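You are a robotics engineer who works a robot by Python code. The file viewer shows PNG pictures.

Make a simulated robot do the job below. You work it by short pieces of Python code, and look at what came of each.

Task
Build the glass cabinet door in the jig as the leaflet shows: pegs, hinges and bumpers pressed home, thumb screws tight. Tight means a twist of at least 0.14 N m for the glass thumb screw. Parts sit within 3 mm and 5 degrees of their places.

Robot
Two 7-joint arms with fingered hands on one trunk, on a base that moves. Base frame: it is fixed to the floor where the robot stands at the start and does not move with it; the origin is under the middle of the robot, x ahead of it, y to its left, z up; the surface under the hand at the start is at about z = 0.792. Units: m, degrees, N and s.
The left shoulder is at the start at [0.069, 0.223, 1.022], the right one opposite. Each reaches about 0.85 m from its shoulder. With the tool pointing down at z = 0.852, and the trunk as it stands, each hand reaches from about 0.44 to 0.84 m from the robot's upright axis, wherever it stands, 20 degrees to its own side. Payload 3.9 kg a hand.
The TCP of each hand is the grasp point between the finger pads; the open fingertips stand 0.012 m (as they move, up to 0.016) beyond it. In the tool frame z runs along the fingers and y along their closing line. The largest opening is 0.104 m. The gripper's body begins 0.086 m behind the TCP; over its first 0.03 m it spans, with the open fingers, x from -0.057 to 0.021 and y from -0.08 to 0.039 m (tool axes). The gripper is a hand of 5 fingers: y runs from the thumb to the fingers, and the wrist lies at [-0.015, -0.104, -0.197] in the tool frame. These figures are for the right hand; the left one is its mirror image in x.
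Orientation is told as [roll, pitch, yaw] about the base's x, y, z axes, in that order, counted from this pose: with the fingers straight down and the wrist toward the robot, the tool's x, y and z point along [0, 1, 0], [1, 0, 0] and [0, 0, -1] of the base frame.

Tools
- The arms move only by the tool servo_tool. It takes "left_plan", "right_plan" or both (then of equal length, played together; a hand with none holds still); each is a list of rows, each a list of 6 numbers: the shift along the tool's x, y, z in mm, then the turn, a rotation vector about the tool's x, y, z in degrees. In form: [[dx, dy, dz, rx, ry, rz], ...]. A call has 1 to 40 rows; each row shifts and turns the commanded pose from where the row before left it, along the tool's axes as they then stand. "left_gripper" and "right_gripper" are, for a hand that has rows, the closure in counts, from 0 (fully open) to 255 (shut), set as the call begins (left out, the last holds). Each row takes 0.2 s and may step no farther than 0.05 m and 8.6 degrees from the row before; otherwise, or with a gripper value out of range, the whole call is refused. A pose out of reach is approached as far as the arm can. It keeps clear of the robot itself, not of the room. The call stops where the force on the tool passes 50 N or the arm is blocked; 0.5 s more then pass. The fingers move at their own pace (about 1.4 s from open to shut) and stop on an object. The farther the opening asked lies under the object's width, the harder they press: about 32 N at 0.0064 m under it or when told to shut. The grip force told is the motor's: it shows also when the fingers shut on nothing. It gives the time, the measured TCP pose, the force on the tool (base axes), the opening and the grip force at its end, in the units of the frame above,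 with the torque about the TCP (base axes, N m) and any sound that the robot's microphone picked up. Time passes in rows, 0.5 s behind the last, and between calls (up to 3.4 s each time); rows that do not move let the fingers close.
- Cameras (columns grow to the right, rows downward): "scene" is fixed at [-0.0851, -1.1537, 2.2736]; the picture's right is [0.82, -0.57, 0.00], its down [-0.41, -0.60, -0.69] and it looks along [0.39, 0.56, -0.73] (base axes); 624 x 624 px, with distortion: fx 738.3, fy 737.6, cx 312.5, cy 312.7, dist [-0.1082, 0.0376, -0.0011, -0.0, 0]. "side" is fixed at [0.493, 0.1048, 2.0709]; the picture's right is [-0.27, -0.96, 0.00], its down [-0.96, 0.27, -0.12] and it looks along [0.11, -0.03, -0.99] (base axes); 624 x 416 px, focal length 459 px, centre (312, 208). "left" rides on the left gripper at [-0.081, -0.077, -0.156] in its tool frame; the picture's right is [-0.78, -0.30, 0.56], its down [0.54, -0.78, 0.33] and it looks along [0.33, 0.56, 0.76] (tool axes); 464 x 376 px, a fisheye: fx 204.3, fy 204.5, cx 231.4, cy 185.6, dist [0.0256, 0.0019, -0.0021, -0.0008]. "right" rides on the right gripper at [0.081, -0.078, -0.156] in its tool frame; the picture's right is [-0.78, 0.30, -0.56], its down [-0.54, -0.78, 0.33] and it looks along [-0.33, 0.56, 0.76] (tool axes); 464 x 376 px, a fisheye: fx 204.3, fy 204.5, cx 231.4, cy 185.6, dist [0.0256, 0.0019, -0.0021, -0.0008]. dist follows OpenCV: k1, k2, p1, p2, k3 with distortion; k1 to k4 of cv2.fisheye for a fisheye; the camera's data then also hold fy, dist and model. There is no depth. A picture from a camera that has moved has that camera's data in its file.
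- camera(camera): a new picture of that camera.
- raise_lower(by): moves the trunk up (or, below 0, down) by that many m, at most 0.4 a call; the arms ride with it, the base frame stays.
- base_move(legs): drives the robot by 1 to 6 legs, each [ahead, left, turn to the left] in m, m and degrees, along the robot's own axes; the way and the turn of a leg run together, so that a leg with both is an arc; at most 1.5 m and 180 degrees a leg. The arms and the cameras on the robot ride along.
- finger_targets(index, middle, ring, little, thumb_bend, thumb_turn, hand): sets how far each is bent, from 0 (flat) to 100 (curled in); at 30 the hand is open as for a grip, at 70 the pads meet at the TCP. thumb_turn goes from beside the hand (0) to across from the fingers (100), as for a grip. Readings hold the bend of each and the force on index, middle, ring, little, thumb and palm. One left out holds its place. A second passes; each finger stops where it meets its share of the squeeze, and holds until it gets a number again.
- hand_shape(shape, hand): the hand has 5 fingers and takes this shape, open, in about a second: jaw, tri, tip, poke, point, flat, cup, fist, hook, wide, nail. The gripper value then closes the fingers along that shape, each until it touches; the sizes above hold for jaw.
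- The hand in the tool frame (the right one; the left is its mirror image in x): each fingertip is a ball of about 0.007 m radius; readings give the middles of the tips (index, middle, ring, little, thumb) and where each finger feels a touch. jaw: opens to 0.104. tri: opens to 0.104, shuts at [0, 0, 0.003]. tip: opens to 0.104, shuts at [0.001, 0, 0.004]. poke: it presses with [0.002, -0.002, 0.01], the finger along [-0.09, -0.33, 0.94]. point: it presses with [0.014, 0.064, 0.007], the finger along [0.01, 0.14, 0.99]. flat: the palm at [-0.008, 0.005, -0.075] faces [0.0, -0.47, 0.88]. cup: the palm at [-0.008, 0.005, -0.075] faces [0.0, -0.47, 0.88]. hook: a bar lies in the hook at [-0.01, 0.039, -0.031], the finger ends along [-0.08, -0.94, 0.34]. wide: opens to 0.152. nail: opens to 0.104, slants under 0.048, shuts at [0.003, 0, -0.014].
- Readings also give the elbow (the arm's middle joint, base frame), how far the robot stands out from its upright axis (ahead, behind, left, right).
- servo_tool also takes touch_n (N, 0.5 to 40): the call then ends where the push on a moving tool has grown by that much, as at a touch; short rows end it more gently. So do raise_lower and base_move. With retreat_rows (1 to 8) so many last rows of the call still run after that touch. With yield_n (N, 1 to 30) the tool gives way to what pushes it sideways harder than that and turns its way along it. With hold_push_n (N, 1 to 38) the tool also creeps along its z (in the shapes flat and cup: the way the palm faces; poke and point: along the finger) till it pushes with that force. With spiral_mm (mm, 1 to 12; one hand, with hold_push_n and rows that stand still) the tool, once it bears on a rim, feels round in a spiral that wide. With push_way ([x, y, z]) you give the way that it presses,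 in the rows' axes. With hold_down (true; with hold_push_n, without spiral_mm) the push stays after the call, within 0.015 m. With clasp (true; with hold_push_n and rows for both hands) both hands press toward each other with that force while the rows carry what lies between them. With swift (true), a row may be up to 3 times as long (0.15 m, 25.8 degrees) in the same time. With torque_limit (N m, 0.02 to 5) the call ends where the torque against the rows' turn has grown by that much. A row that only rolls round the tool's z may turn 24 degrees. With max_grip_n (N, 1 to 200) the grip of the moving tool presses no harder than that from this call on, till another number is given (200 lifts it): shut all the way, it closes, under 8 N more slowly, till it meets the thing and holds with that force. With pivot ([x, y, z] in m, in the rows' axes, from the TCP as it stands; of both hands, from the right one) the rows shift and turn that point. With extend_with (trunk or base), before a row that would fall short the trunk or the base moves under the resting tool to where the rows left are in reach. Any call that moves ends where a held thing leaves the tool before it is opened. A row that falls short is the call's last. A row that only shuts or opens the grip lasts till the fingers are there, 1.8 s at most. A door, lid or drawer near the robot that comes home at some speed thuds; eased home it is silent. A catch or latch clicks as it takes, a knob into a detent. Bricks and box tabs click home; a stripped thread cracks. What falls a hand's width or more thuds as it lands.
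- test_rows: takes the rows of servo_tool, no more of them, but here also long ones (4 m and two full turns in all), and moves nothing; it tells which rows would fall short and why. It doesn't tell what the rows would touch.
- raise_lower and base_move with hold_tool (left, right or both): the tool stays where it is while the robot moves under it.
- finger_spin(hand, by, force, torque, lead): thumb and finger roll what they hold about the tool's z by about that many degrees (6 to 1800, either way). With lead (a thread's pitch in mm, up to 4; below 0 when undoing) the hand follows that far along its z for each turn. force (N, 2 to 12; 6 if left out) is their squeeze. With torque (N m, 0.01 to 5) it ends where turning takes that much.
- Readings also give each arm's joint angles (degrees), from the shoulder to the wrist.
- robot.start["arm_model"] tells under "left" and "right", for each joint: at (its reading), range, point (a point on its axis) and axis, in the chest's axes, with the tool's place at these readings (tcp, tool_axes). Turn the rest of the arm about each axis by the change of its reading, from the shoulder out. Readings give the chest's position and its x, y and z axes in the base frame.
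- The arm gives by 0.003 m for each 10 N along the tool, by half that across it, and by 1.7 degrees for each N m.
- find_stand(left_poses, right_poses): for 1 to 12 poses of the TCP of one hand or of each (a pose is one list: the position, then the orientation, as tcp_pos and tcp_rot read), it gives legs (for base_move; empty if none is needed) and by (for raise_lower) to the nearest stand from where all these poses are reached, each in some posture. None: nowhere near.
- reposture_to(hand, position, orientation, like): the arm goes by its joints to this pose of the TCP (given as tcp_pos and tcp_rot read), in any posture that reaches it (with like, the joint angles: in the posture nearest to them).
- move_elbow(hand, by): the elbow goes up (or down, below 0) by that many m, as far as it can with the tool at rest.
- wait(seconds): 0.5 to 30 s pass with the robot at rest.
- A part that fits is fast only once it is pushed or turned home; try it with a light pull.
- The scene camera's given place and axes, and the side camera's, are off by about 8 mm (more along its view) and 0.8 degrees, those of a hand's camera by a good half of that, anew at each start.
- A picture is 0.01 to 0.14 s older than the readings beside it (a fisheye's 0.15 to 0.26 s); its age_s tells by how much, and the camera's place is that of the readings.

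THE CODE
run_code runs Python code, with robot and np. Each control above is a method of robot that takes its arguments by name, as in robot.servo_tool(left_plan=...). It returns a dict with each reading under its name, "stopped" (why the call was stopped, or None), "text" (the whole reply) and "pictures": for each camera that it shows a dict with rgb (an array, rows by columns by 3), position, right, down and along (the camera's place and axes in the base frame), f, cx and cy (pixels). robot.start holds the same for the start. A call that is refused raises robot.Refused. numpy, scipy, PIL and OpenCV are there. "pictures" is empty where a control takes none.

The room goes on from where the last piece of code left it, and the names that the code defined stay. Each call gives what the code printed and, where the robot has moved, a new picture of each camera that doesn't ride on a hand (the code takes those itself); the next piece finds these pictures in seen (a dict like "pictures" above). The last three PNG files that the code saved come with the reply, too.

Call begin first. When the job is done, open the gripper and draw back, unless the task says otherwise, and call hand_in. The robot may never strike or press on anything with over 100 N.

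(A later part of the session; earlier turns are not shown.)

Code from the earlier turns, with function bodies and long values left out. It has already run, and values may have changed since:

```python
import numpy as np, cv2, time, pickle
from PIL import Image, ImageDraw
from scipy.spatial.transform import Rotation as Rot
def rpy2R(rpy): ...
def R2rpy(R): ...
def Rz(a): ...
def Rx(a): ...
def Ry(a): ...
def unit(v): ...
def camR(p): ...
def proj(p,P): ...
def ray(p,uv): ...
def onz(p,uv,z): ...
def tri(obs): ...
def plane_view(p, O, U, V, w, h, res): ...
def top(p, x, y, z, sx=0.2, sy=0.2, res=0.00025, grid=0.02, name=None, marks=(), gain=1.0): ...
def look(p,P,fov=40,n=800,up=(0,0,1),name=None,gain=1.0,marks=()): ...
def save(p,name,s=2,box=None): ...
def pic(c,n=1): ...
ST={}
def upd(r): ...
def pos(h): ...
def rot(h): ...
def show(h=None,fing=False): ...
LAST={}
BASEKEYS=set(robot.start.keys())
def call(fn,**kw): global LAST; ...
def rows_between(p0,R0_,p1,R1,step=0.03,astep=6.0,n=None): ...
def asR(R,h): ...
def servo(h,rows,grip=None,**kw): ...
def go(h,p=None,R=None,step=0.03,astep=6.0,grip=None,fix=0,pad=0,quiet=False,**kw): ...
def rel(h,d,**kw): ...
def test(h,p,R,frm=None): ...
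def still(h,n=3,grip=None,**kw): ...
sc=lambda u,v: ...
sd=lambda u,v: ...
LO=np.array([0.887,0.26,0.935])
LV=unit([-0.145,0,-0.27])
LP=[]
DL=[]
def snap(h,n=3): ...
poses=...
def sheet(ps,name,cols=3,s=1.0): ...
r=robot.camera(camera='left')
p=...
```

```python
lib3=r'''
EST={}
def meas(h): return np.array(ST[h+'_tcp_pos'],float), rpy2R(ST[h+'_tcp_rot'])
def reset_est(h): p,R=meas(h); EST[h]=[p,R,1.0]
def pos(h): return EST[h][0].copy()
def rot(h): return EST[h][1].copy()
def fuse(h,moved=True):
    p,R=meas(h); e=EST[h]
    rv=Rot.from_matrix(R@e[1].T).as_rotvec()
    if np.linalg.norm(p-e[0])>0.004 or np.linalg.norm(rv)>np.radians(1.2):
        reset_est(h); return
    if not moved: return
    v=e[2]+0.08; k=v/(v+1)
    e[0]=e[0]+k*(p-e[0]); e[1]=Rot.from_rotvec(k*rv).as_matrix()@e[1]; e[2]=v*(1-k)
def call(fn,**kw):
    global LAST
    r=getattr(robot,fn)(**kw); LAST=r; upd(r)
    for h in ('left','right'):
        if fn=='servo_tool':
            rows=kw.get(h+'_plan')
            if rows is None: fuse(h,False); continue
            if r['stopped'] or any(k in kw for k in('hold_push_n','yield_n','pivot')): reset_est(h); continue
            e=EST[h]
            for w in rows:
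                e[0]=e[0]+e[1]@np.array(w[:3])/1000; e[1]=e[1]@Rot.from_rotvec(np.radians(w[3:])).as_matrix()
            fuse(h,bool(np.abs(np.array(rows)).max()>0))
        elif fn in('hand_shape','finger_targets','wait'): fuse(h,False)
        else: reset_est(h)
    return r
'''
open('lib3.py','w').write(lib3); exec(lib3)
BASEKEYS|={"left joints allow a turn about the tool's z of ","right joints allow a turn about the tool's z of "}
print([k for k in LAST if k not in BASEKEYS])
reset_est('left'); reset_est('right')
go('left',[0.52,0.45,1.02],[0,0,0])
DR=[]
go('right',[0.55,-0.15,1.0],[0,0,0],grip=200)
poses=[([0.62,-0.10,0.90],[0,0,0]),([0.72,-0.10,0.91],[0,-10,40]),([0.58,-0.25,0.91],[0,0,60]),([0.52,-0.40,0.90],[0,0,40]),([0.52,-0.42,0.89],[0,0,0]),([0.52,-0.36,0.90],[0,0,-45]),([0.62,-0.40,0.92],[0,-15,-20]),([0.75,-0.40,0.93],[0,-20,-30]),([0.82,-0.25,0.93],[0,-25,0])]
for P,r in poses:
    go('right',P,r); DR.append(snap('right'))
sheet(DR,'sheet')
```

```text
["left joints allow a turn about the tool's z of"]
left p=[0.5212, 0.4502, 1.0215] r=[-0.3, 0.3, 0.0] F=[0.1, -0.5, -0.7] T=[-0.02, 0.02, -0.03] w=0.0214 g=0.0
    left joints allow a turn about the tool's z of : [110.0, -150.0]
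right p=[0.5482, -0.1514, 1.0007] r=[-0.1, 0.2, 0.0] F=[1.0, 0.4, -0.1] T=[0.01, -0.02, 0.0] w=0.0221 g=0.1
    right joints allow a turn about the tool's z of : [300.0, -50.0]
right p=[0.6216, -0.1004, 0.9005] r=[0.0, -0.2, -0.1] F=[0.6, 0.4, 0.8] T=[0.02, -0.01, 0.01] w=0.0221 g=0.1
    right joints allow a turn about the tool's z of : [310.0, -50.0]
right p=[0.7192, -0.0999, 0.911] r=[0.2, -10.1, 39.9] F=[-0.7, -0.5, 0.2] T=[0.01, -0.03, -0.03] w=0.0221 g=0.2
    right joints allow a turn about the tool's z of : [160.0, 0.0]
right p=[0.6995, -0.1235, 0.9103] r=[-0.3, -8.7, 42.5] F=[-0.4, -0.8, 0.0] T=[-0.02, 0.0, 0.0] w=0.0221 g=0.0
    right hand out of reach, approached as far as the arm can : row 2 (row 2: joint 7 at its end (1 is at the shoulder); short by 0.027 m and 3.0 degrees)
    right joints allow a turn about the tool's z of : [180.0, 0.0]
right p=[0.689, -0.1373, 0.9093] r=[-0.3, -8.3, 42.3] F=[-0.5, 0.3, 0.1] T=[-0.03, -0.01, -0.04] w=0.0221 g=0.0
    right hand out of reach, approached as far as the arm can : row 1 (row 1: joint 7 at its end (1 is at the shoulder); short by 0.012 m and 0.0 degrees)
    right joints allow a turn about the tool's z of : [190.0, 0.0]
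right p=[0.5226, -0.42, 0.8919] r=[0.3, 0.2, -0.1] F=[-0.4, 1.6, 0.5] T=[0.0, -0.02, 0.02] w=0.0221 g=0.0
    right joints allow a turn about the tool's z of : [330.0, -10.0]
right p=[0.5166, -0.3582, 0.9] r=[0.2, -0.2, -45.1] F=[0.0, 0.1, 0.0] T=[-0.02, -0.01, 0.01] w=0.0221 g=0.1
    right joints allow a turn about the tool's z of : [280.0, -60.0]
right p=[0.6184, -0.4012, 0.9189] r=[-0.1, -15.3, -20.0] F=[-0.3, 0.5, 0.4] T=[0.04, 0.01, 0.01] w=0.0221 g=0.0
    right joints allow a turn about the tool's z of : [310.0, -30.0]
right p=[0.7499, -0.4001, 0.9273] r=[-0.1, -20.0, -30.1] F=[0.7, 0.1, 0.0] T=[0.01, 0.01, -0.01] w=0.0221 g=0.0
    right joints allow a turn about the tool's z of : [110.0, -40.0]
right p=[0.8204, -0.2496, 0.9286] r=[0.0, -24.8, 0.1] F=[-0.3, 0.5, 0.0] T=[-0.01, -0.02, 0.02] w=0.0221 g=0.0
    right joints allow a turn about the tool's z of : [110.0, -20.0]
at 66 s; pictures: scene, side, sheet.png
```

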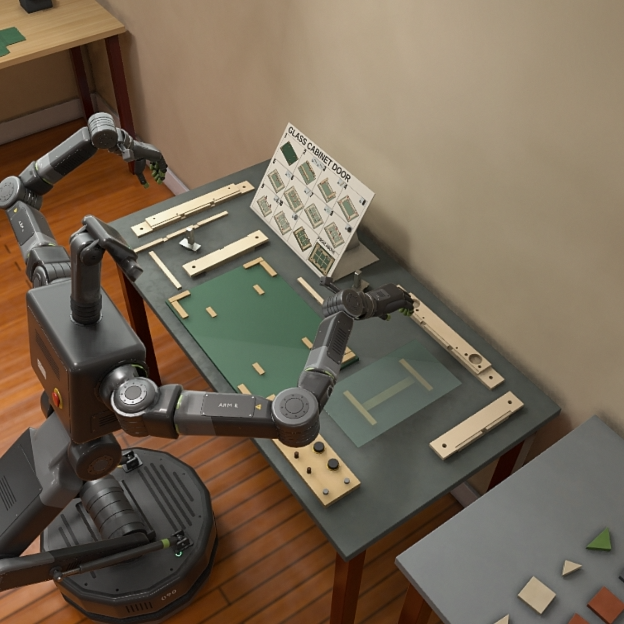

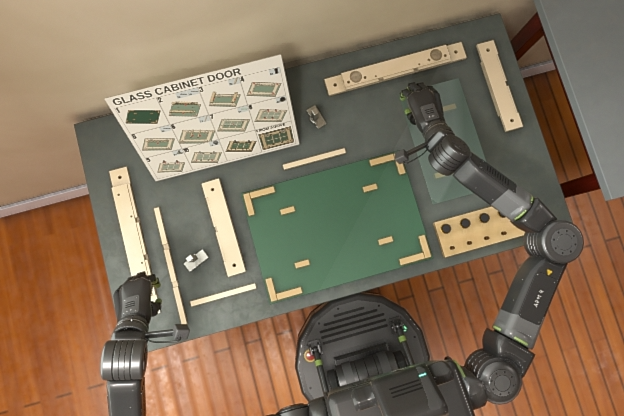

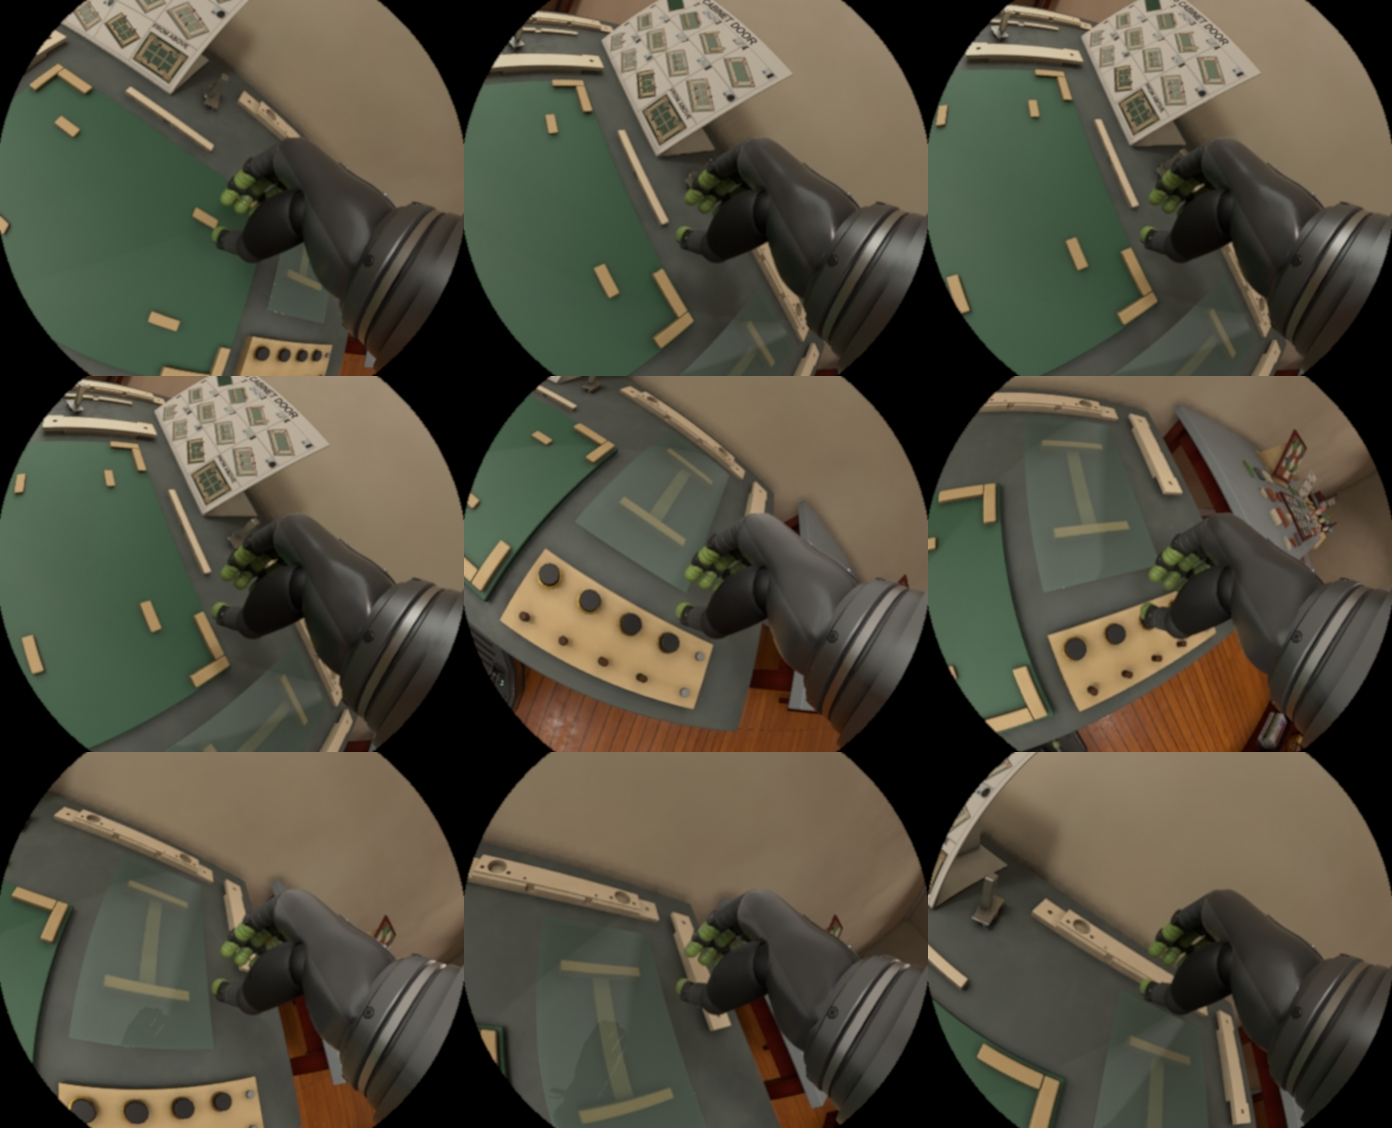

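```python
lib4=r'''
from scipy.optimize import least_squares
AM=robot.start['arm_model']
BASEKEYS|={"left joints allow a turn about the tool's z of","right joints allow a turn about the tool's z of"}
def chest():
    return np.array(ST['chest position'],float), np.array(ST['chest axes'],float).T
def fk(h,q,ch=None,full=False):
    m=AM[h]; R=np.eye(3); t=np.zeros(3); pts=[]
    for i in range(7):
        a=unit(m['axis'][i]); p=np.array(m['point'][i]); pts.append(R@p+t)
        Ri=Rot.from_rotvec(a*np.radians(q[i]-m['at'][i])).as_matrix()
        t=t+R@(p-Ri@p); R=R@Ri
    c,C=ch if ch is not None else chest()
    P=c+C@(R@np.array(m['tcp'])+t); RR=C@R@np.array(m['tool_axes']).T
    if full: return P,RR,np.array([c+C@x for x in pts])
    return P,RR
def ik(h,P,R,q0,ch=None,w=0.0005,margin=3):
    rg=np.array(AM[h]['range']); q0=np.clip(np.array(q0,float),rg[:,0]+margin+.1,rg[:,1]-margin-.1)
    def f(q):
        p,r=fk(h,q,ch); return np.r_[(p-P)*10,Rot.from_matrix(r@R.T).as_rotvec()*2,(q-q0)*w*0.1]
    s=least_squares(f,q0,bounds=(rg[:,0]+margin,rg[:,1]-margin))
    return s.x,np.linalg.norm(s.fun[:3])/10,np.degrees(np.linalg.norm(s.fun[3:6])/2)
'''
open('lib4.py','w').write(lib4); exec(lib4)
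for h in ('left','right'):
    P,R=fk(h,ST[h+'_joint angles']); print(h,ST[h+'_joint angles'],P,pos(h),R2rpy(R))
rng=np.random.default_rng(0)
for h,P in (('right',[0.6,-0.2,0.9]),('left',[0.6,0.2,0.9])):
    rg=np.array(AM[h]['range'])
    for i in range(14):
        q,e,ea=ik(h,np.array(P),rpy2R([0,0,0]),rng.uniform(rg[:,0],rg[:,1]))
        if e<0.002 and ea<1: print(h,q.round(),fk(h,q,full=True)[2][3])
```

```text
left [-11.2, 94.6, 58.6, 106.0, 91.6, -87.6, 19.9] [0.5195 0.4482 1.0243] [0.5206 0.4501 1.0208] [ 0.0901 -0.0445  0.0239]
right [106.4, 44.8, -88.4, 83.8, -134.0, 50.0, -125.0] [ 0.8186 -0.2508  0.9308] [ 0.8201 -0.2499  0.9296] [  0.0095 -24.9332   0.1078]
right [ -37.  131.   55.  119. -104.   61. -107.] [ 0.3284 -0.4595  1.1619]
right [  88.   50.  -58.  119. -121.   96. -122.] [ 0.3696 -0.4629  0.9767]
right [ 132.   52. -111.  119. -108.   69. -109.] [ 0.3377 -0.4726  1.1215]
right [ 119.   54.  -95.  119. -111.   77. -113.] [ 0.3475 -0.4788  1.0783]
right [  70.   36.  -32.  119.   45. -112.   45.] [ 0.3872 -0.4084  0.8903]
right [-21. 144.  32. 119.  82. -42.  78.] [ 0.3099 -0.4083  1.2391]
right [ 135.   52. -114.  119. -107.   67. -109.] [ 0.3358 -0.4705  1.13  ]
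right [  77.   44.  -43.  119.   52. -104.   52.] [ 0.3792 -0.4398  0.9303]
left [  71.   37.  -33.  119.   46. -111.   46.] [0.385  0.4121 0.8953]
left [  70.   36.  -31.  119.   45. -112.   45.] [0.3862 0.4066 0.8894]
left [  70.   36.  -31.  119. -135.  112. -135.] [0.3862 0.4066 0.8894]
left [-63. 125.  87. 119.  68. -78.  67.] [0.3472 0.4781 1.072 ]
left [-20. 144.  31. 119.  83. -42.  77.] [0.3086 0.406  1.24  ]
at 66 s; pictures: none, as the robot has not moved
```

```python
go('right',[0.60,-0.30,1.10],[0,-10,0])
print(ST['right_joint angles'])
q=np.array(ST['right_joint angles']); q[4]+=180; q[5]*=-1; q[6]+=180
r=call('reposture_to',hand='right',position=[0.60,-0.30,1.10],orientation=[0,-10,0],like=q.tolist()); show('right'); print(ST['right_joint angles'],ST['right_elbow'])
```

```text
right p=[0.6005, -0.2988, 1.1003] r=[0.0, -10.0, 0.0] F=[0.1, 0.2, 0.2] T=[-0.03, 0.02, 0.01] w=0.0221 g=0.1
[131.3, 62.2, -78.0, 105.1, -98.7, 88.6, -137.9]
right p=[0.6003, -0.2984, 1.0999] r=[0.2, -10.2, 0.0] F=[-0.1, -0.1, 0.0] T=[0.02, -0.02, 0.02] w=0.0223 g=0.0
[128.8, 62.1, -74.5, 105.3, 80.4, -89.8, 41.9] [0.2968, -0.5032, 1.1043]
at 74 s; pictures: scene, side
```

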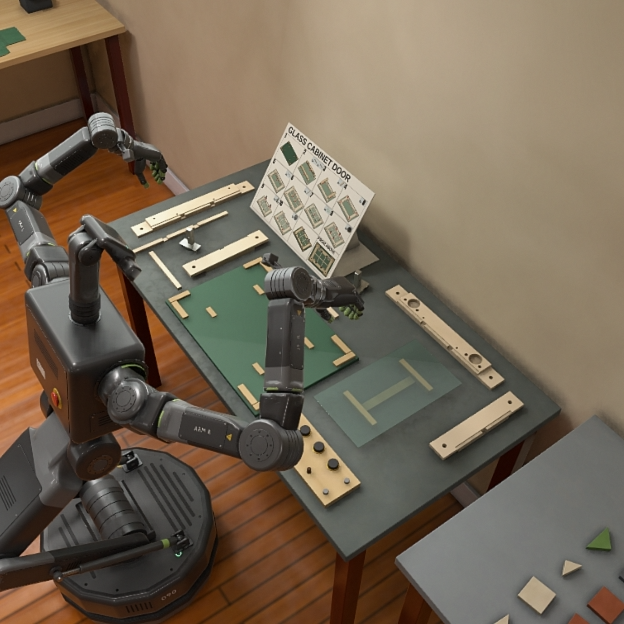

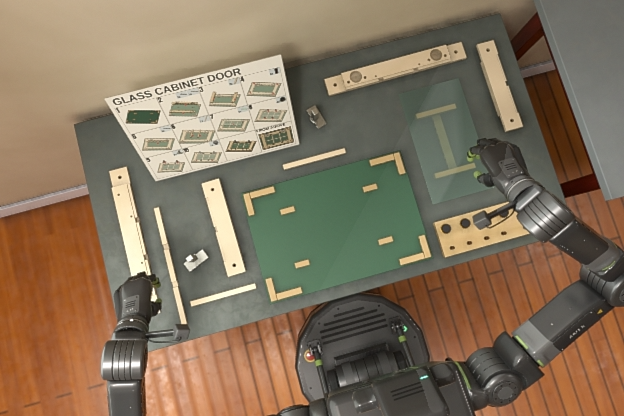

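```python
poses=[([0.56,-0.36,0.92],[0,0,40]),([0.56,-0.33,0.92],[0,0,80]),([0.58,-0.22,0.91],[0,0,70]),([0.58,-0.20,0.91],[0,0,30]),([0.55,-0.25,0.90],[-15,10,0]),([0.58,-0.15,0.91],[0,0,-40]),([0.54,-0.28,0.92],[0,0,-70]),([0.60,-0.10,0.93],[20,-15,0]),([0.62,-0.05,0.95],[0,-10,45])]
go('right',[0.56,-0.34,0.96],[0,0,10],quiet=True)
n0=len(DR)
for P,r in poses:
    go('right',P,r); DR.append(snap('right'))
sheet(DR[n0:],'sheet')
go('right',[0.55,-0.35,1.0],[0,0,0],quiet=True)
n0=len(DL)
poses=[([0.58,0.22,0.92],[0,0,0]),([0.58,0.15,0.92],[0,0,-50]),([0.60,0.10,0.92],[0,0,-80]),([0.62,0.05,0.93],[0,-10,-20]),([0.60,0.14,0.92],[0,0,40]),([0.70,0.12,0.92],[0,-10,0])]
for P,r in poses:
    go('left',P,r); DL.append(snap('left'))
sheet(DL[n0:],'sheet2')
go('left',[0.52,0.40,1.02],[0,0,0])
```

```text
right p=[0.5611, -0.3626, 0.9189] r=[0.4, -0.2, 39.9] F=[0.2, -0.3, 0.2] T=[-0.01, 0.01, 0.0] w=0.0223 g=0.1
right p=[0.5612, -0.3318, 0.9199] r=[0.0, 0.1, 79.8] F=[-0.9, 0.5, -1.1] T=[0.01, -0.01, 0.0] w=0.0223 g=0.0
right p=[0.5816, -0.2218, 0.9093] r=[0.2, 0.1, 70.0] F=[0.4, -0.6, -0.3] T=[0.03, -0.01, -0.01] w=0.0223 g=0.1
right p=[0.5788, -0.2, 0.9107] r=[-0.2, -0.1, 29.7] F=[-0.4, 0.1, -0.1] T=[-0.02, 0.0, 0.01] w=0.0223 g=0.0
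right p=[0.5516, -0.2487, 0.9004] r=[-15.2, 9.9, 0.0] F=[0.7, 0.8, 0.7] T=[-0.02, -0.01, 0.0] w=0.0223 g=0.1
right p=[0.5785, -0.1502, 0.9104] r=[0.0, 0.0, -40.0] F=[0.1, 0.3, 0.1] T=[0.01, -0.01, -0.04] w=0.0223 g=0.1
right p=[0.5411, -0.2791, 0.9177] r=[-0.1, 0.3, -70.0] F=[0.4, -0.2, -0.5] T=[0.01, 0.01, -0.02] w=0.0223 g=0.1
right p=[0.5978, -0.1008, 0.9305] r=[20.1, -15.0, 0.1] F=[0.5, -0.3, 0.7] T=[0.01, 0.0, -0.02] w=0.0223 g=0.0
right p=[0.6196, -0.0488, 0.9501] r=[0.1, -10.1, 45.2] F=[0.7, -0.2, 0.5] T=[-0.01, 0.0, 0.01] w=0.0223 g=0.2
left p=[0.5789, 0.2181, 0.9191] r=[0.1, 0.1, -0.1] F=[-0.1, -0.3, -1.5] T=[0.0, -0.04, -0.01] w=0.0214 g=0.1
left p=[0.5804, 0.1495, 0.9207] r=[0.3, 0.1, -49.9] F=[0.3, -0.5, -0.4] T=[0.02, 0.01, 0.01] w=0.0214 g=0.1
left p=[0.5989, 0.0995, 0.9202] r=[-0.1, -0.1, -80.0] F=[-0.7, 0.1, 1.2] T=[0.02, 0.03, 0.01] w=0.0214 g=0.0
left p=[0.6192, 0.05, 0.9318] r=[0.0, -10.1, -19.9] F=[0.5, -0.5, -0.4] T=[-0.03, 0.01, 0.02] w=0.0214 g=0.1
left p=[0.6055, 0.1137, 0.9232] r=[-1.4, -2.9, 21.0] F=[-0.2, -0.7, -0.5] T=[-0.01, 0.03, -0.01] w=0.0214 g=0.2
    left hand out of reach, approached as far as the arm can : row 8 (row 8: joint 2 at its end (1 is at the shoulder); short by 0.003 m and 3.0 degrees)
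left p=[0.7005, 0.1173, 0.9196] r=[0.3, -10.2, 0.1] F=[-1.3, -0.4, -0.5] T=[0.01, 0.02, -0.01] w=0.0214 g=0.0
left p=[0.5206, 0.4015, 1.0209] r=[-0.2, 0.1, -0.1] F=[-0.8, 0.0, 0.7] T=[-0.02, -0.01, 0.01] w=0.0214 g=0.0
at 113 s; pictures: scene, side, sheet.png, sheet2.png
```

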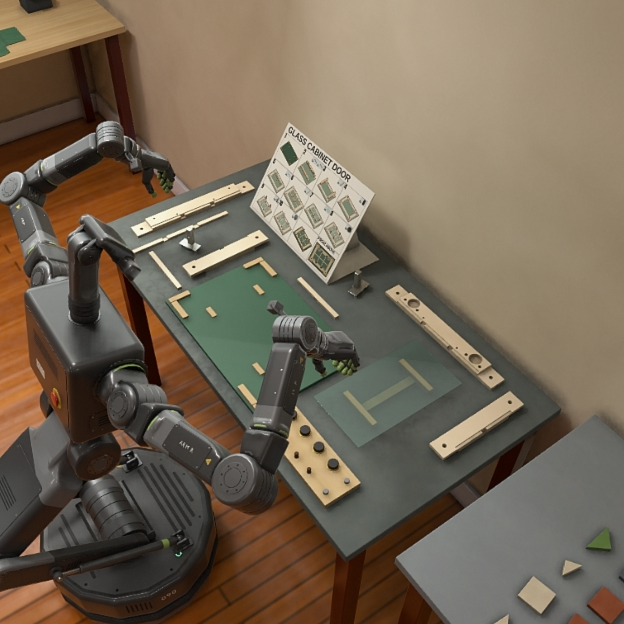

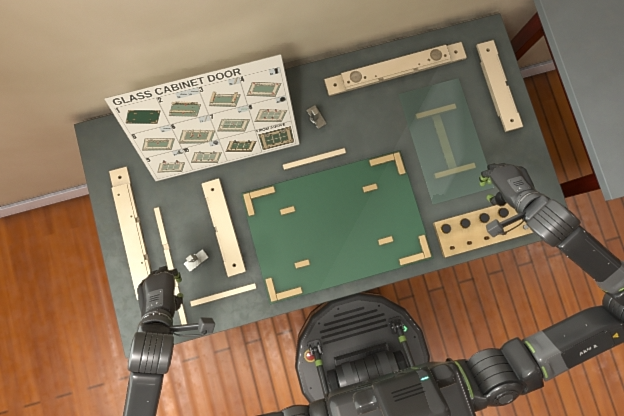

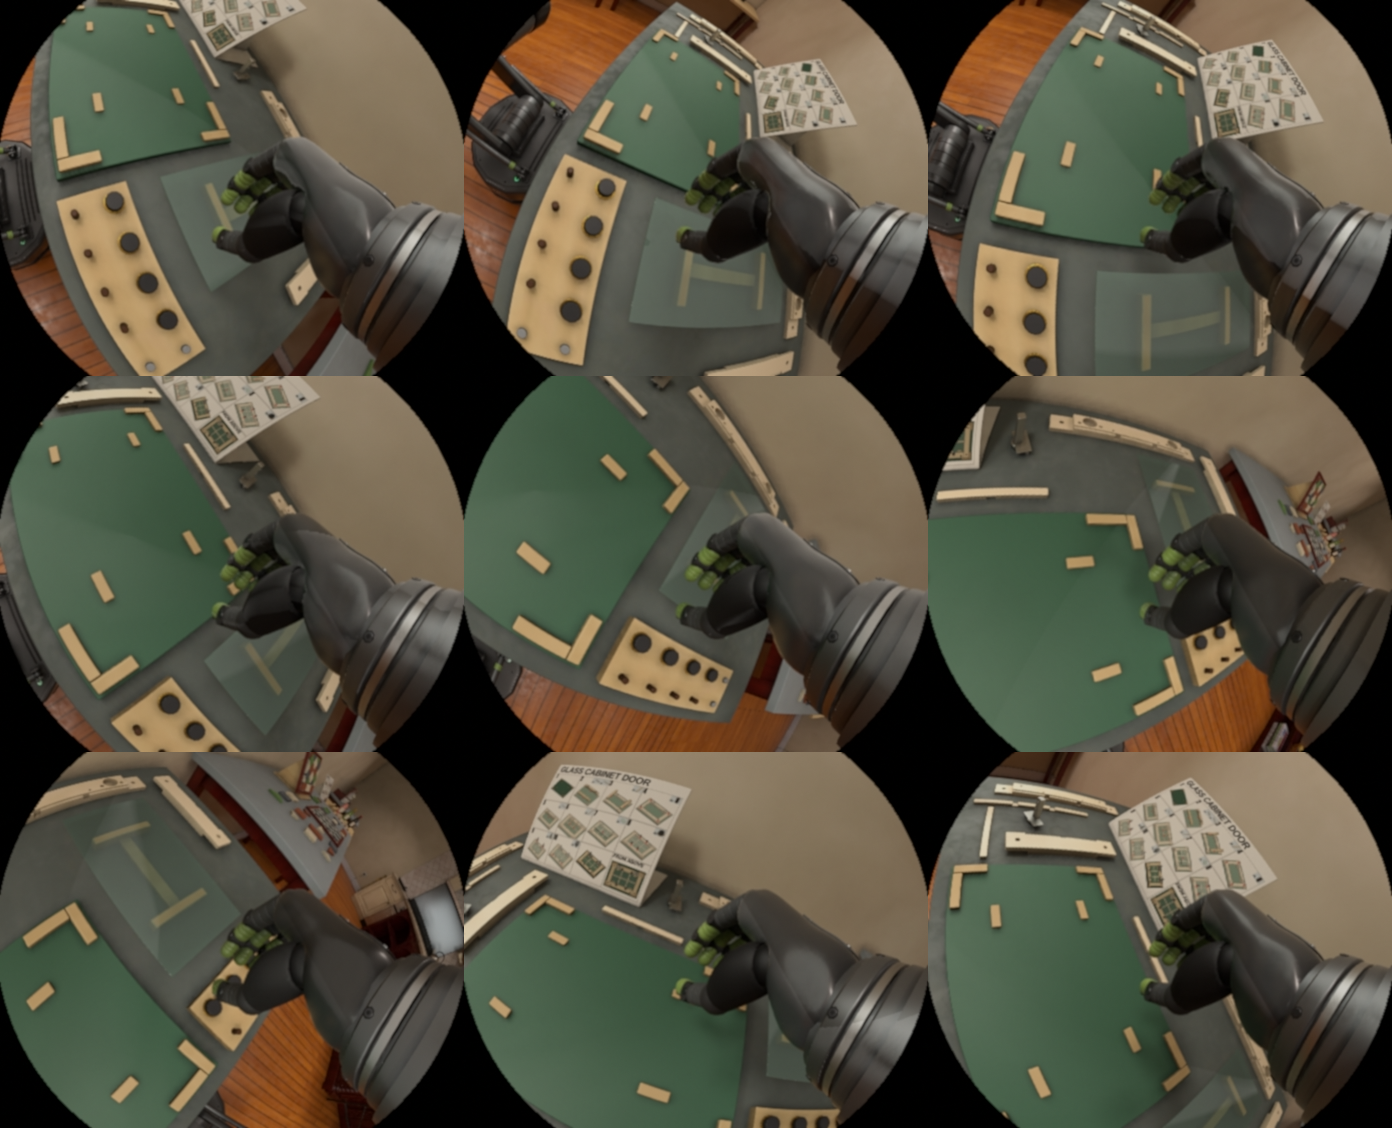

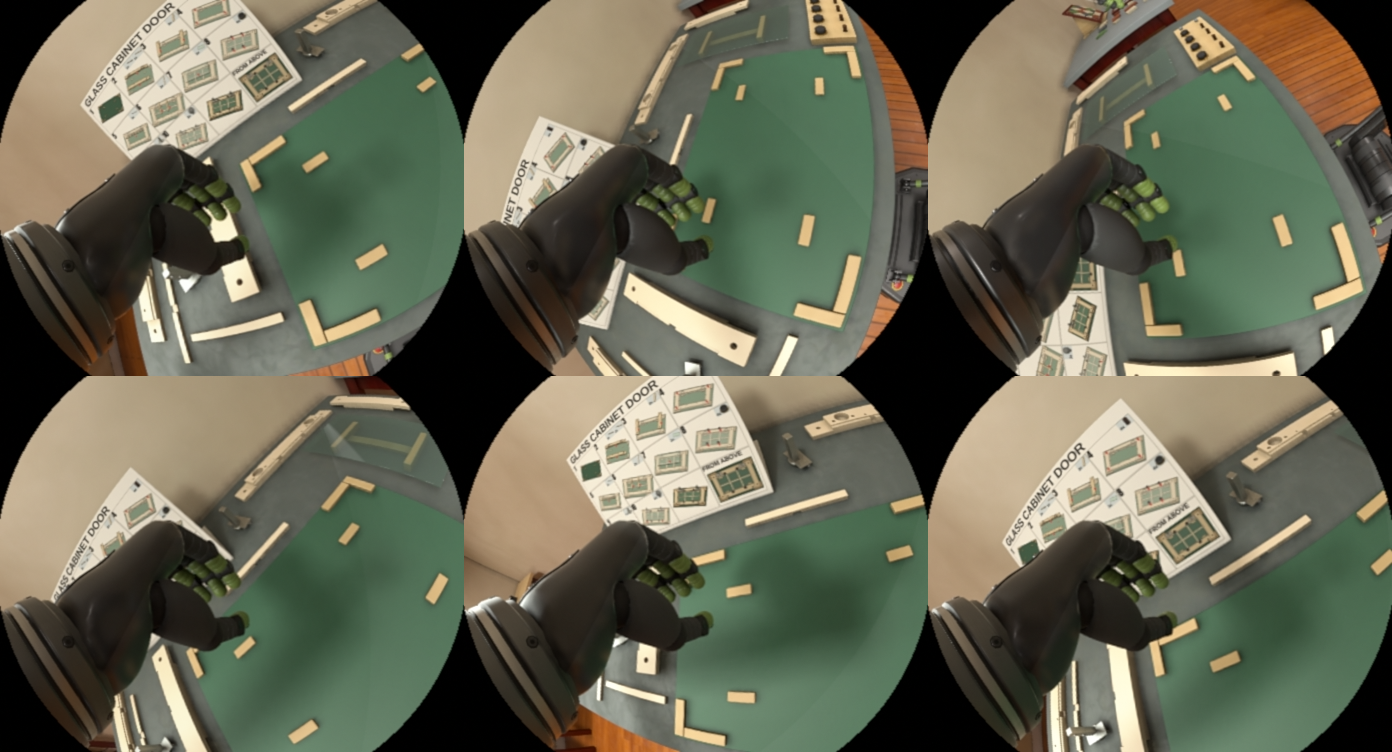

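```python
top(DL[1],0.66,0.44,0.812,0.5,0.4,0.0005,0.05,'a')
top(DR[10],0.46,-0.37,0.825,0.2,0.36,0.0003,0.02,'b')
top(DL[9],0.56,0.05,0.81,0.4,0.5,0.0005,0.05,'c')
```

```text
at 113 s; pictures: a.png, b.png, c.png
```

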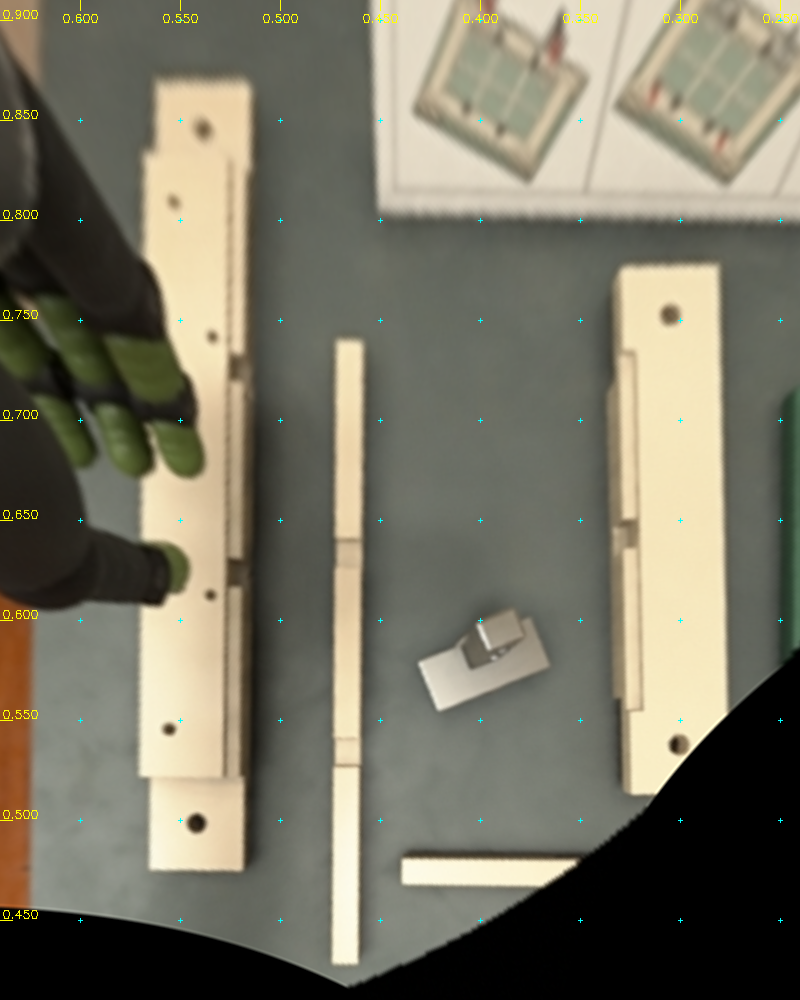

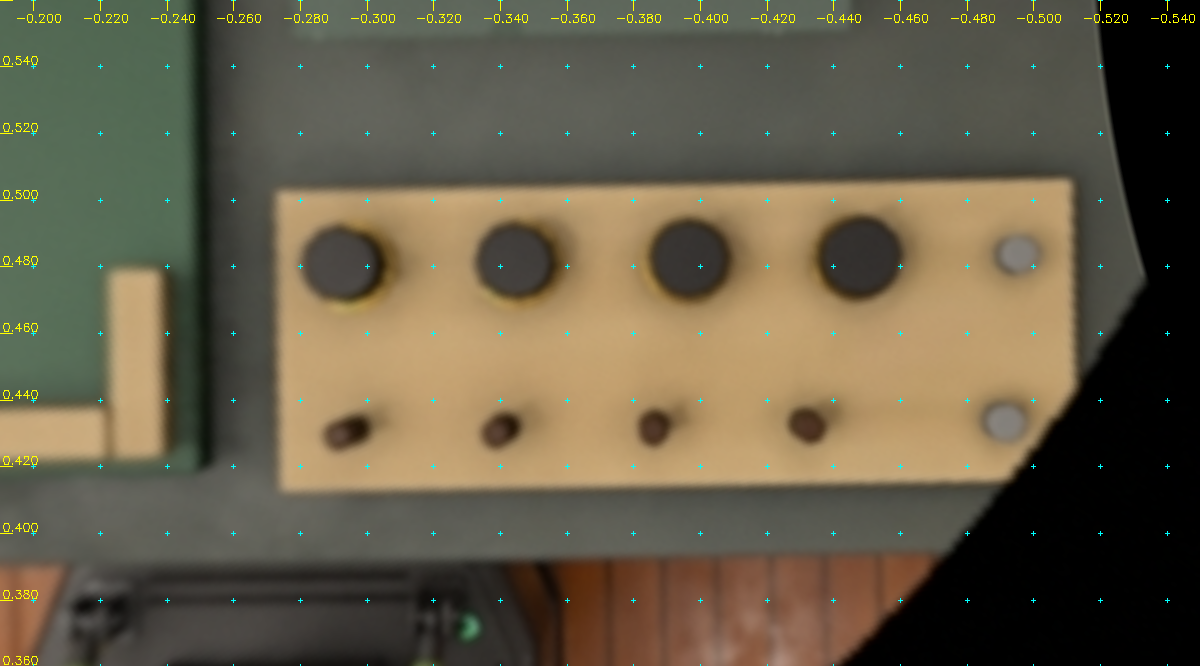

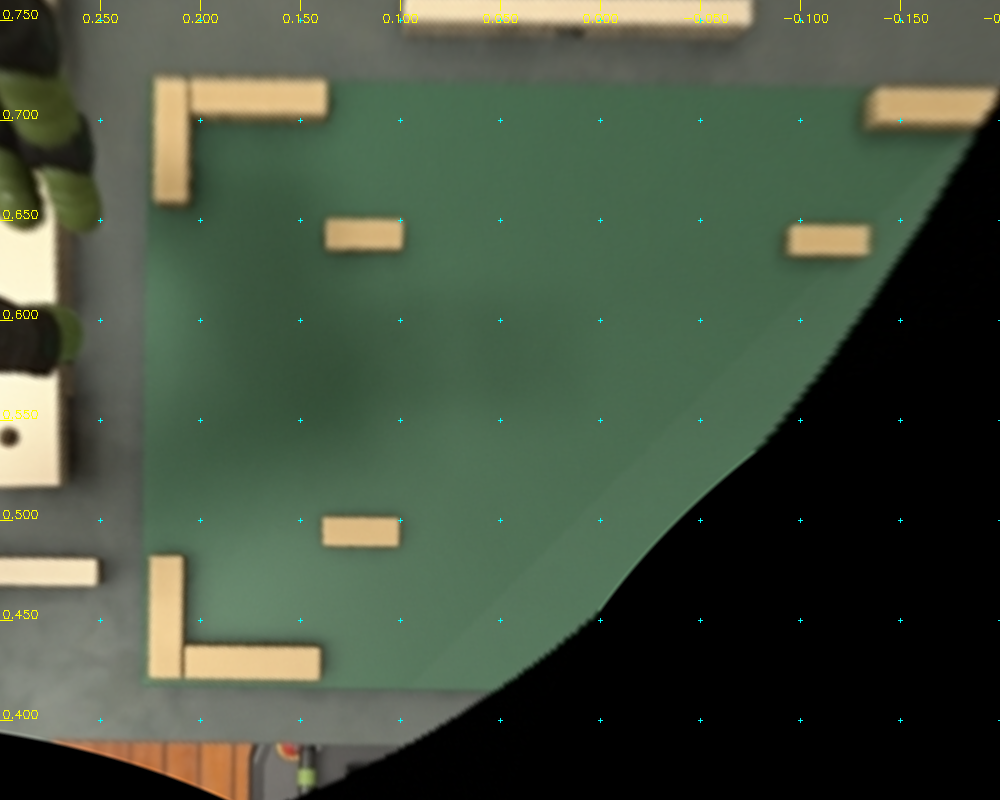

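```python
lib5=r'''
from scipy import ndimage as ndi
def valid(p,P,m=6):
    u=proj(p,P)[0]; H,W=p['rgb'].shape[:2]
    if not(m<u[0]<W-m and m<u[1]<H-m): return False
    if p.get('model')=='fisheye' and np.hypot(u[0]-p['cx'],u[1]-p['cy'])>222-m: return False
    return (np.array(P)-p['position'])@p['along']>0.02
def blob(p,P,size,sign,search=0.008,dbg=False,frac=0.5):
    P=np.array(P,float)
    if not valid(p,P): return None
    dist=np.linalg.norm(P-p['position']); half=size/2+search+0.004
    n=101; q=look(p,P,np.degrees(2*np.arctan(half/dist)),n,up=(1,0.01,0.3))
    g=q['rgb'][:,:,0].astype(float)*sign
    mm=2*half/n; yy,xx=np.mgrid[:n,:n]; rr=np.hypot(xx-n/2,yy-n/2)*mm
    gs=ndi.gaussian_filter(g,min(size,0.012)/mm/5)-ndi.gaussian_filter(g,size/mm*0.8)
    i=np.unravel_index(np.argmax(np.where(rr<search,gs,-1e9)),g.shape)
    r2=np.hypot(xx-i[1],yy-i[0])*mm
    bg=np.median(g[(r2>size*0.6+0.001)&(r2<size*0.6+0.005)]); fg=g[i]
    if fg-bg<25: return None
    lab,_=ndi.label(g>bg+(fg-bg)*frac); m=lab==lab[i]
    if m[0].any() or m[-1].any() or m[:,0].any() or m[:,-1].any(): return None
    c=ndi.center_of_mass(m); ext=np.sqrt(m.sum())*mm
    d=ray(q,[c[1],c[0]])[0]
    return proj(p,p['position']+d)[0],ext
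'''
open('lib5.py','w').write(lib5); exec(lib5)
LM={'b1':([0.643,0.118,0.806],0.042,1),'b2':([0.494,0.120,0.806],0.042,1),'b3':([0.641,-0.114,0.806],0.042,1),'b4':([0.492,-0.112,0.806],0.042,1),
'sB1':([0.498,0.545,0.803],0.010,-1),'sB2':([0.850,0.541,0.803],0.010,-1),'sb1':([0.546,0.556,0.812],0.007,-1),'sb2':([0.613,0.535,0.812],0.006,-1),'sb3':([0.742,0.534,0.812],0.006,-1),'sb4':([0.809,0.553,0.812],0.007,-1),
'r11':([0.753,0.305,0.812],0.010,-1),'r12':([0.538,0.301,0.812],0.010,-1)}
for i,y in enumerate([-0.293,-0.345,-0.397,-0.448]): LM['t%d'%i]=([0.482,y,0.822],0.027,-1)
for i,y in enumerate([-0.294,-0.340,-0.386,-0.432]): LM['p%d'%i]=([0.431,y,0.822],0.016,-1)
VIEWS=DL+DR
MOUNT0={}
for h in ('left','right'):
    ps=[p for p in VIEWS if p['h']==h]
    MOUNT0[h]=(np.mean([p['R'].T@(p['position']-p['tcp']) for p in ps],0),Rot.from_matrix([p['R'].T@camR(p) for p in ps]).mean().as_matrix()); print(h,MOUNT0[h])
def withpose(p,c,C):
    q=dict(p); q['position']=c; q['right'],q['down'],q['along']=C.T; return q
def detect(views,LMP,search):
    O=[]
    for vi,p in enumerate(views):
        for k,(P,s,sg) in LM.items():
            P=LMP[k]; d=P-p['position']
            if p.get('model')=='fisheye' and (np.linalg.norm(d)>0.5 or -d[2]/np.linalg.norm(d)<(0.45 if k[0] in 'btp' else 0.6)): continue
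            b=blob(p,P,s,sg,search)
            if b is not None: O.append((vi,k,b[0],b[1]))
    return O
LMP={k:np.array(v[0]) for k,v in LM.items()}
O=detect(VIEWS,LMP,0.012)
for k in LM:
    ob=[(VIEWS[v],u) for v,kk,u,e in O if kk==k]
    if len(ob)>1:
        X,e=tri(ob); print(k,len(ob),X,np.round(np.linalg.norm(e,axis=1),1),np.round([e*1000 for v,kk,u,e in O if kk==k]))
```

```text
left (array([-0.0819, -0.0772, -0.1552]), array([[-0.7762,  0.5348,  0.3339],
       [-0.2962, -0.7768,  0.5558],
       [ 0.5566,  0.3325,  0.7613]]))
right (array([ 0.0817, -0.0774, -0.155 ]), array([[-0.7762, -0.5345, -0.3343],
       [ 0.2958, -0.7771,  0.5556],
       [-0.5568,  0.3324,  0.7613]]))
b1 17 [0.6477 0.1195 0.8048] [4.  2.3 1.7 1.6 0.9 2.7 1.9 1.6 4.3 6.3 1.9 0.7 0.9 2.  0.5 3.2 2. ] [18. 18. 21. 22. 22. 22. 22. 22. 22. 20. 19. 19. 19. 17. 18. 20. 20.]
b2 11 [0.4953 0.1212 0.8027] [4.8 0.9 1.5 0.4 2.7 1.7 3.5 1.2 2.7 4.7 1.9] [18. 21. 23. 23. 23. 22. 22. 17. 19. 21. 21.]
b3 18 [ 0.65   -0.1138  0.8041] [ 4.7  1.7  5.1  4.3  6.3  2.6  1.9  0.2  2.7  0.8  4.   4.7  1.5  1.3  4.4 10.7 11.8  2.5] [20. 20. 21. 22. 22. 23. 23. 23. 18. 19. 19. 16. 21. 21. 22. 22. 16. 22.]
b4 13 [ 0.4987 -0.1154  0.7986] [5.3 2.7 5.2 7.2 1.4 3.6 3.3 2.4 5.8 5.  7.6 2.6 2.4] [20. 20. 22. 23. 20. 19. 22. 22. 23. 23. 23. 24. 23.]
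sB1 6 [0.4972 0.5538 0.7894] [2.7 1.3 0.9 0.9 0.7 3.4] [8. 8. 8. 6. 6. 7.]
sB2 3 [0.8679 0.5477 0.7979] [0.1 0.7 1. ] [7. 6. 6.]
sb1 6 [0.5477 0.5627 0.8009] [2.  1.9 0.9 1.3 0.2 3.5] [5. 5. 5. 5. 4. 4.]
sb2 7 [0.6178 0.5415 0.801 ] [2.  1.8 0.8 0.7 2.1 0.5 3.1] [5. 4. 4. 4. 4. 3. 4.]
sb3 3 [0.7507 0.5393 0.8036] [0.1 1.2 1.2] [4. 4. 4.]
sb4 5 [0.8211 0.5603 0.8033] [0.4 1.3 0.6 0.2 1.3] [4. 4. 4. 4. 4.]
r11 8 [0.7635 0.3026 0.8049] [1.8 2.7 1.7 0.9 3.3 1.  2.1 1.1] [8. 7. 6. 8. 7. 8. 7. 6.]
r12 10 [0.5416 0.2992 0.8041] [3.9 1.2 2.5 3.8 1.9 1.8 0.5 2.5 0.3 1.6] [7. 6. 8. 8. 8. 8. 7. 8. 7. 6.]
t0 5 [ 0.487  -0.2863  0.8089] [4.  6.8 1.  4.  4.7] [22. 23. 23. 22. 23.]
t1 5 [ 0.4873 -0.341   0.8063] [4.1 5.7 1.1 3.5 4.9] [22. 23. 23. 23. 23.]
t2 5 [ 0.4881 -0.3908  0.8347] [ 4.4 11.3  5.2  7.9  7.1] [23. 24. 23. 23. 19.]
t3 5 [ 0.4895 -0.4525  0.7998] [2.8 1.3 2.  4.2 2. ] [23. 23. 23. 23. 22.]
p0 6 [ 0.4339 -0.2869  0.8066] [4.5 5.  2.6 4.5 5.5 3.8] [10. 11. 10. 10. 11. 11.]
p1 4 [ 0.4345 -0.3357  0.8064] [3.6 4.3 2.2 4.8] [10. 11. 10. 10.]
p2 4 [ 0.4347 -0.3849  0.8055] [3.6 4.  2.3 4.4] [10. 11. 10. 10.]
p3 3 [ 0.433  -0.4344  0.8021] [3.7 1.  3. ] [11. 11. 11.]
at 113 s; pictures: none, as the robot has not moved
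```

```python
from scipy.sparse import lil_matrix
def tool_of(p):
    # tool pose from camera's reported pose and from filtered tcp, averaged
    t0,M0=MOUNT0[p['h']]
    R1=camR(p)@M0.T; P1=p['position']-R1@t0
    R=Rot.from_matrix([R1,p['R']]).mean().as_matrix()
    return (P1+p['tcp'])/2,R
def BA(views,O,LMP,x0=None,sp=0.0006,sr=0.12,spx=0.35):
    keys=[k for k in LMP if sum(1 for o in O if o[1]==k)>=2]; ki={k:i for i,k in enumerate(keys)}
    O=[o for o in O if o[1] in ki]
    T=[tool_of(p) for p in views]; nv=len(views)
    byv=[[o for o in O if o[0]==v] for v in range(nv)]
    def unpack(x):
        M={h:(MOUNT0[h][0]+x[6*i:6*i+3]/1000,Rot.from_rotvec(np.radians(x[6*i+3:6*i+6])).as_matrix()@MOUNT0[h][1]) for i,h in enumerate(('left','right'))}
        V=x[12:12+6*nv].reshape(nv,6); L=x[12+6*nv:].reshape(-1,3)/1000
        out=[]
        for v,p in enumerate(views):
            P,R=T[v]; P=P+V[v,:3]/1000; R=Rot.from_rotvec(np.radians(V[v,3:])).as_matrix()@R
            out.append(withpose(p,P+R@M[p['h']][0],R@M[p['h']][1]))
        return M,V,L,out
    def f(x):
        M,V,L,out=unpack(x); r=[]
        for v in range(nv):
            if byv[v]: r.append(((proj(out[v],[L[ki[o[1]]] for o in byv[v]])-np.array([o[2] for o in byv[v]]))/spx).ravel())
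        r.append((V/np.array([sp*1000]*3+[sr]*3)).ravel()); r.append(x[:12]/np.array(([5]*3+[1]*3)*2))
        return np.concatenate(r)
    x=np.r_[np.zeros(12+6*nv),np.array([LMP[k] for k in keys]).ravel()*1000]
    if x0 is not None: x[:12]=x0[:12]
    s=least_squares(f,x,loss='soft_l1',f_scale=2.0,max_nfev=30)
    s=least_squares(f,s.x,loss='cauchy',f_scale=2.5,max_nfev=30)
    M,V,L,out=unpack(s.x)
    cov=np.linalg.pinv(s.jac.T@s.jac)
    print('mount',s.x[:12].round(2),'\n sd',np.sqrt(np.diag(cov)[:12]).round(2)); print('view rms',np.sqrt((V**2).mean(0)).round(2),'px med',np.median(np.abs(s.fun[:2*len(O)]))*spx,len(O))
    return s.x,M,{k:L[ki[k]] for k in keys},out
x,MOUNT,L1,out=BA(VIEWS,O,LMP)
LMP.update(L1)
O=detect(out,LMP,0.004)
x,MOUNT,L1,out=BA(VIEWS,O,LMP,x); LMP.update(L1)
for k in LM:
    print(k,LMP[k],np.round([np.linalg.norm(proj(out[v],LMP[k])[0]-u) for v,kk,u,e in O if kk==k],1))
```

```text
mount [ 2.15  5.05  4.92  0.28 -0.06 -0.73 -5.72 -3.25  0.63  0.12 -0.09  0.04] 
 sd [0.59 0.64 1.09 0.12 0.11 0.08 0.74 0.7  1.06 0.14 0.14 0.07]
view rms [0.72 0.51 0.49 0.16 0.04 0.31] px med 0.0893815184203106 144
mount [ 2.34  4.94  5.23  0.28 -0.08 -0.7  -5.63 -3.35  0.93  0.11 -0.1  -0.01] 
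 sd [0.56 0.62 1.08 0.11 0.1  0.08 0.67 0.68 1.04 0.13 0.13 0.07]
view rms [0.73 0.55 0.51 0.16 0.05 0.32] px med 0.08790517568041166 163
b1 [0.6527 0.1206 0.7959] [0.  0.4 0.2 0.1 0.2 0.4 0.1 0.5 0.4 0.3 0.4 0.1 0.4 0.2 0.3 0.1]
b2 [0.499  0.1206 0.7961] [0.1 0.3 0.1 0.1 0.1 0.3 0.2 0.3 0.3 0.1 0.2]
b3 [ 0.653  -0.1189  0.7957] [0.2 0.1 0.2 0.2 0.5 0.4 0.2 0.1 0.1 0.6 0.5 4.2 0.2 0.1 0.1 0.7 0. ]
b4 [ 0.4994 -0.1192  0.7959] [0.1 0.2 0.2 0.3 0.1 0.2 0.5 0.3 0.2 0.1 0.  0.2 0.4]
sB1 [0.4991 0.552  0.7895] [0.  0.  0.1 0.1 0.1 0.2]
sB2 [0.8683 0.552  0.7911] [0.1 0.2 0. ]
sb1 [0.5493 0.562  0.7997] [0.2 0.  0.1 0.1 0.  0.2]
sb2 [0.6186 0.5414 0.7999] [0.1 0.1 0.1 0.2 0.1 0.1 0.1]
sb3 [0.7508 0.5419 0.7999] [0.2 0.  0.1 0.1 0.2 0.1]
sb4 [0.8192 0.5623 0.8004] [0.2 0.1 0.2 0.1 0.2]
r11 [0.7649 0.3074 0.8   ] [0.2 0.1 0.3 0.1 0.2 0.1 0.2 0.4 0.2]
r12 [0.5448 0.3003 0.7999] [0.2 0.1 0.  0.3 0.1 0.1 0.1 0.1 0.1 0.1 0.1]
t0 [ 0.4867 -0.2901  0.8006] [0.2 0.2 0.3 0.2 0.3 0.5 0.3 0.2]
t1 [ 0.4868 -0.3461  0.8004] [0.1 0.1 0.2 0.1 0.2 0.2 0.3 0.2 0.1]
t2 [ 0.4867 -0.4017  0.8008] [0.1 0.2 0.1 0.2 0.4 0.3]
t3 [ 0.4866 -0.457   0.8018] [0.2 0.1 0.1 0.2 0.4]
p0 [ 0.4317 -0.2902  0.8022] [0.1 0.2 0.1 0.2 0.4 0.  0.  0.3 0.5]
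p1 [ 0.4319 -0.3403  0.8021] [0.4 0.1 0.3 0.4 0.  0.1 0.3]
p2 [ 0.432  -0.3901  0.8023] [0.2 0.  0.2 0.1 0.2]
p3 [ 0.4322 -0.4398  0.8025] [0.2 0.1 0.3 0.2]
at 113 s; pictures: none, as the robot has not moved
```

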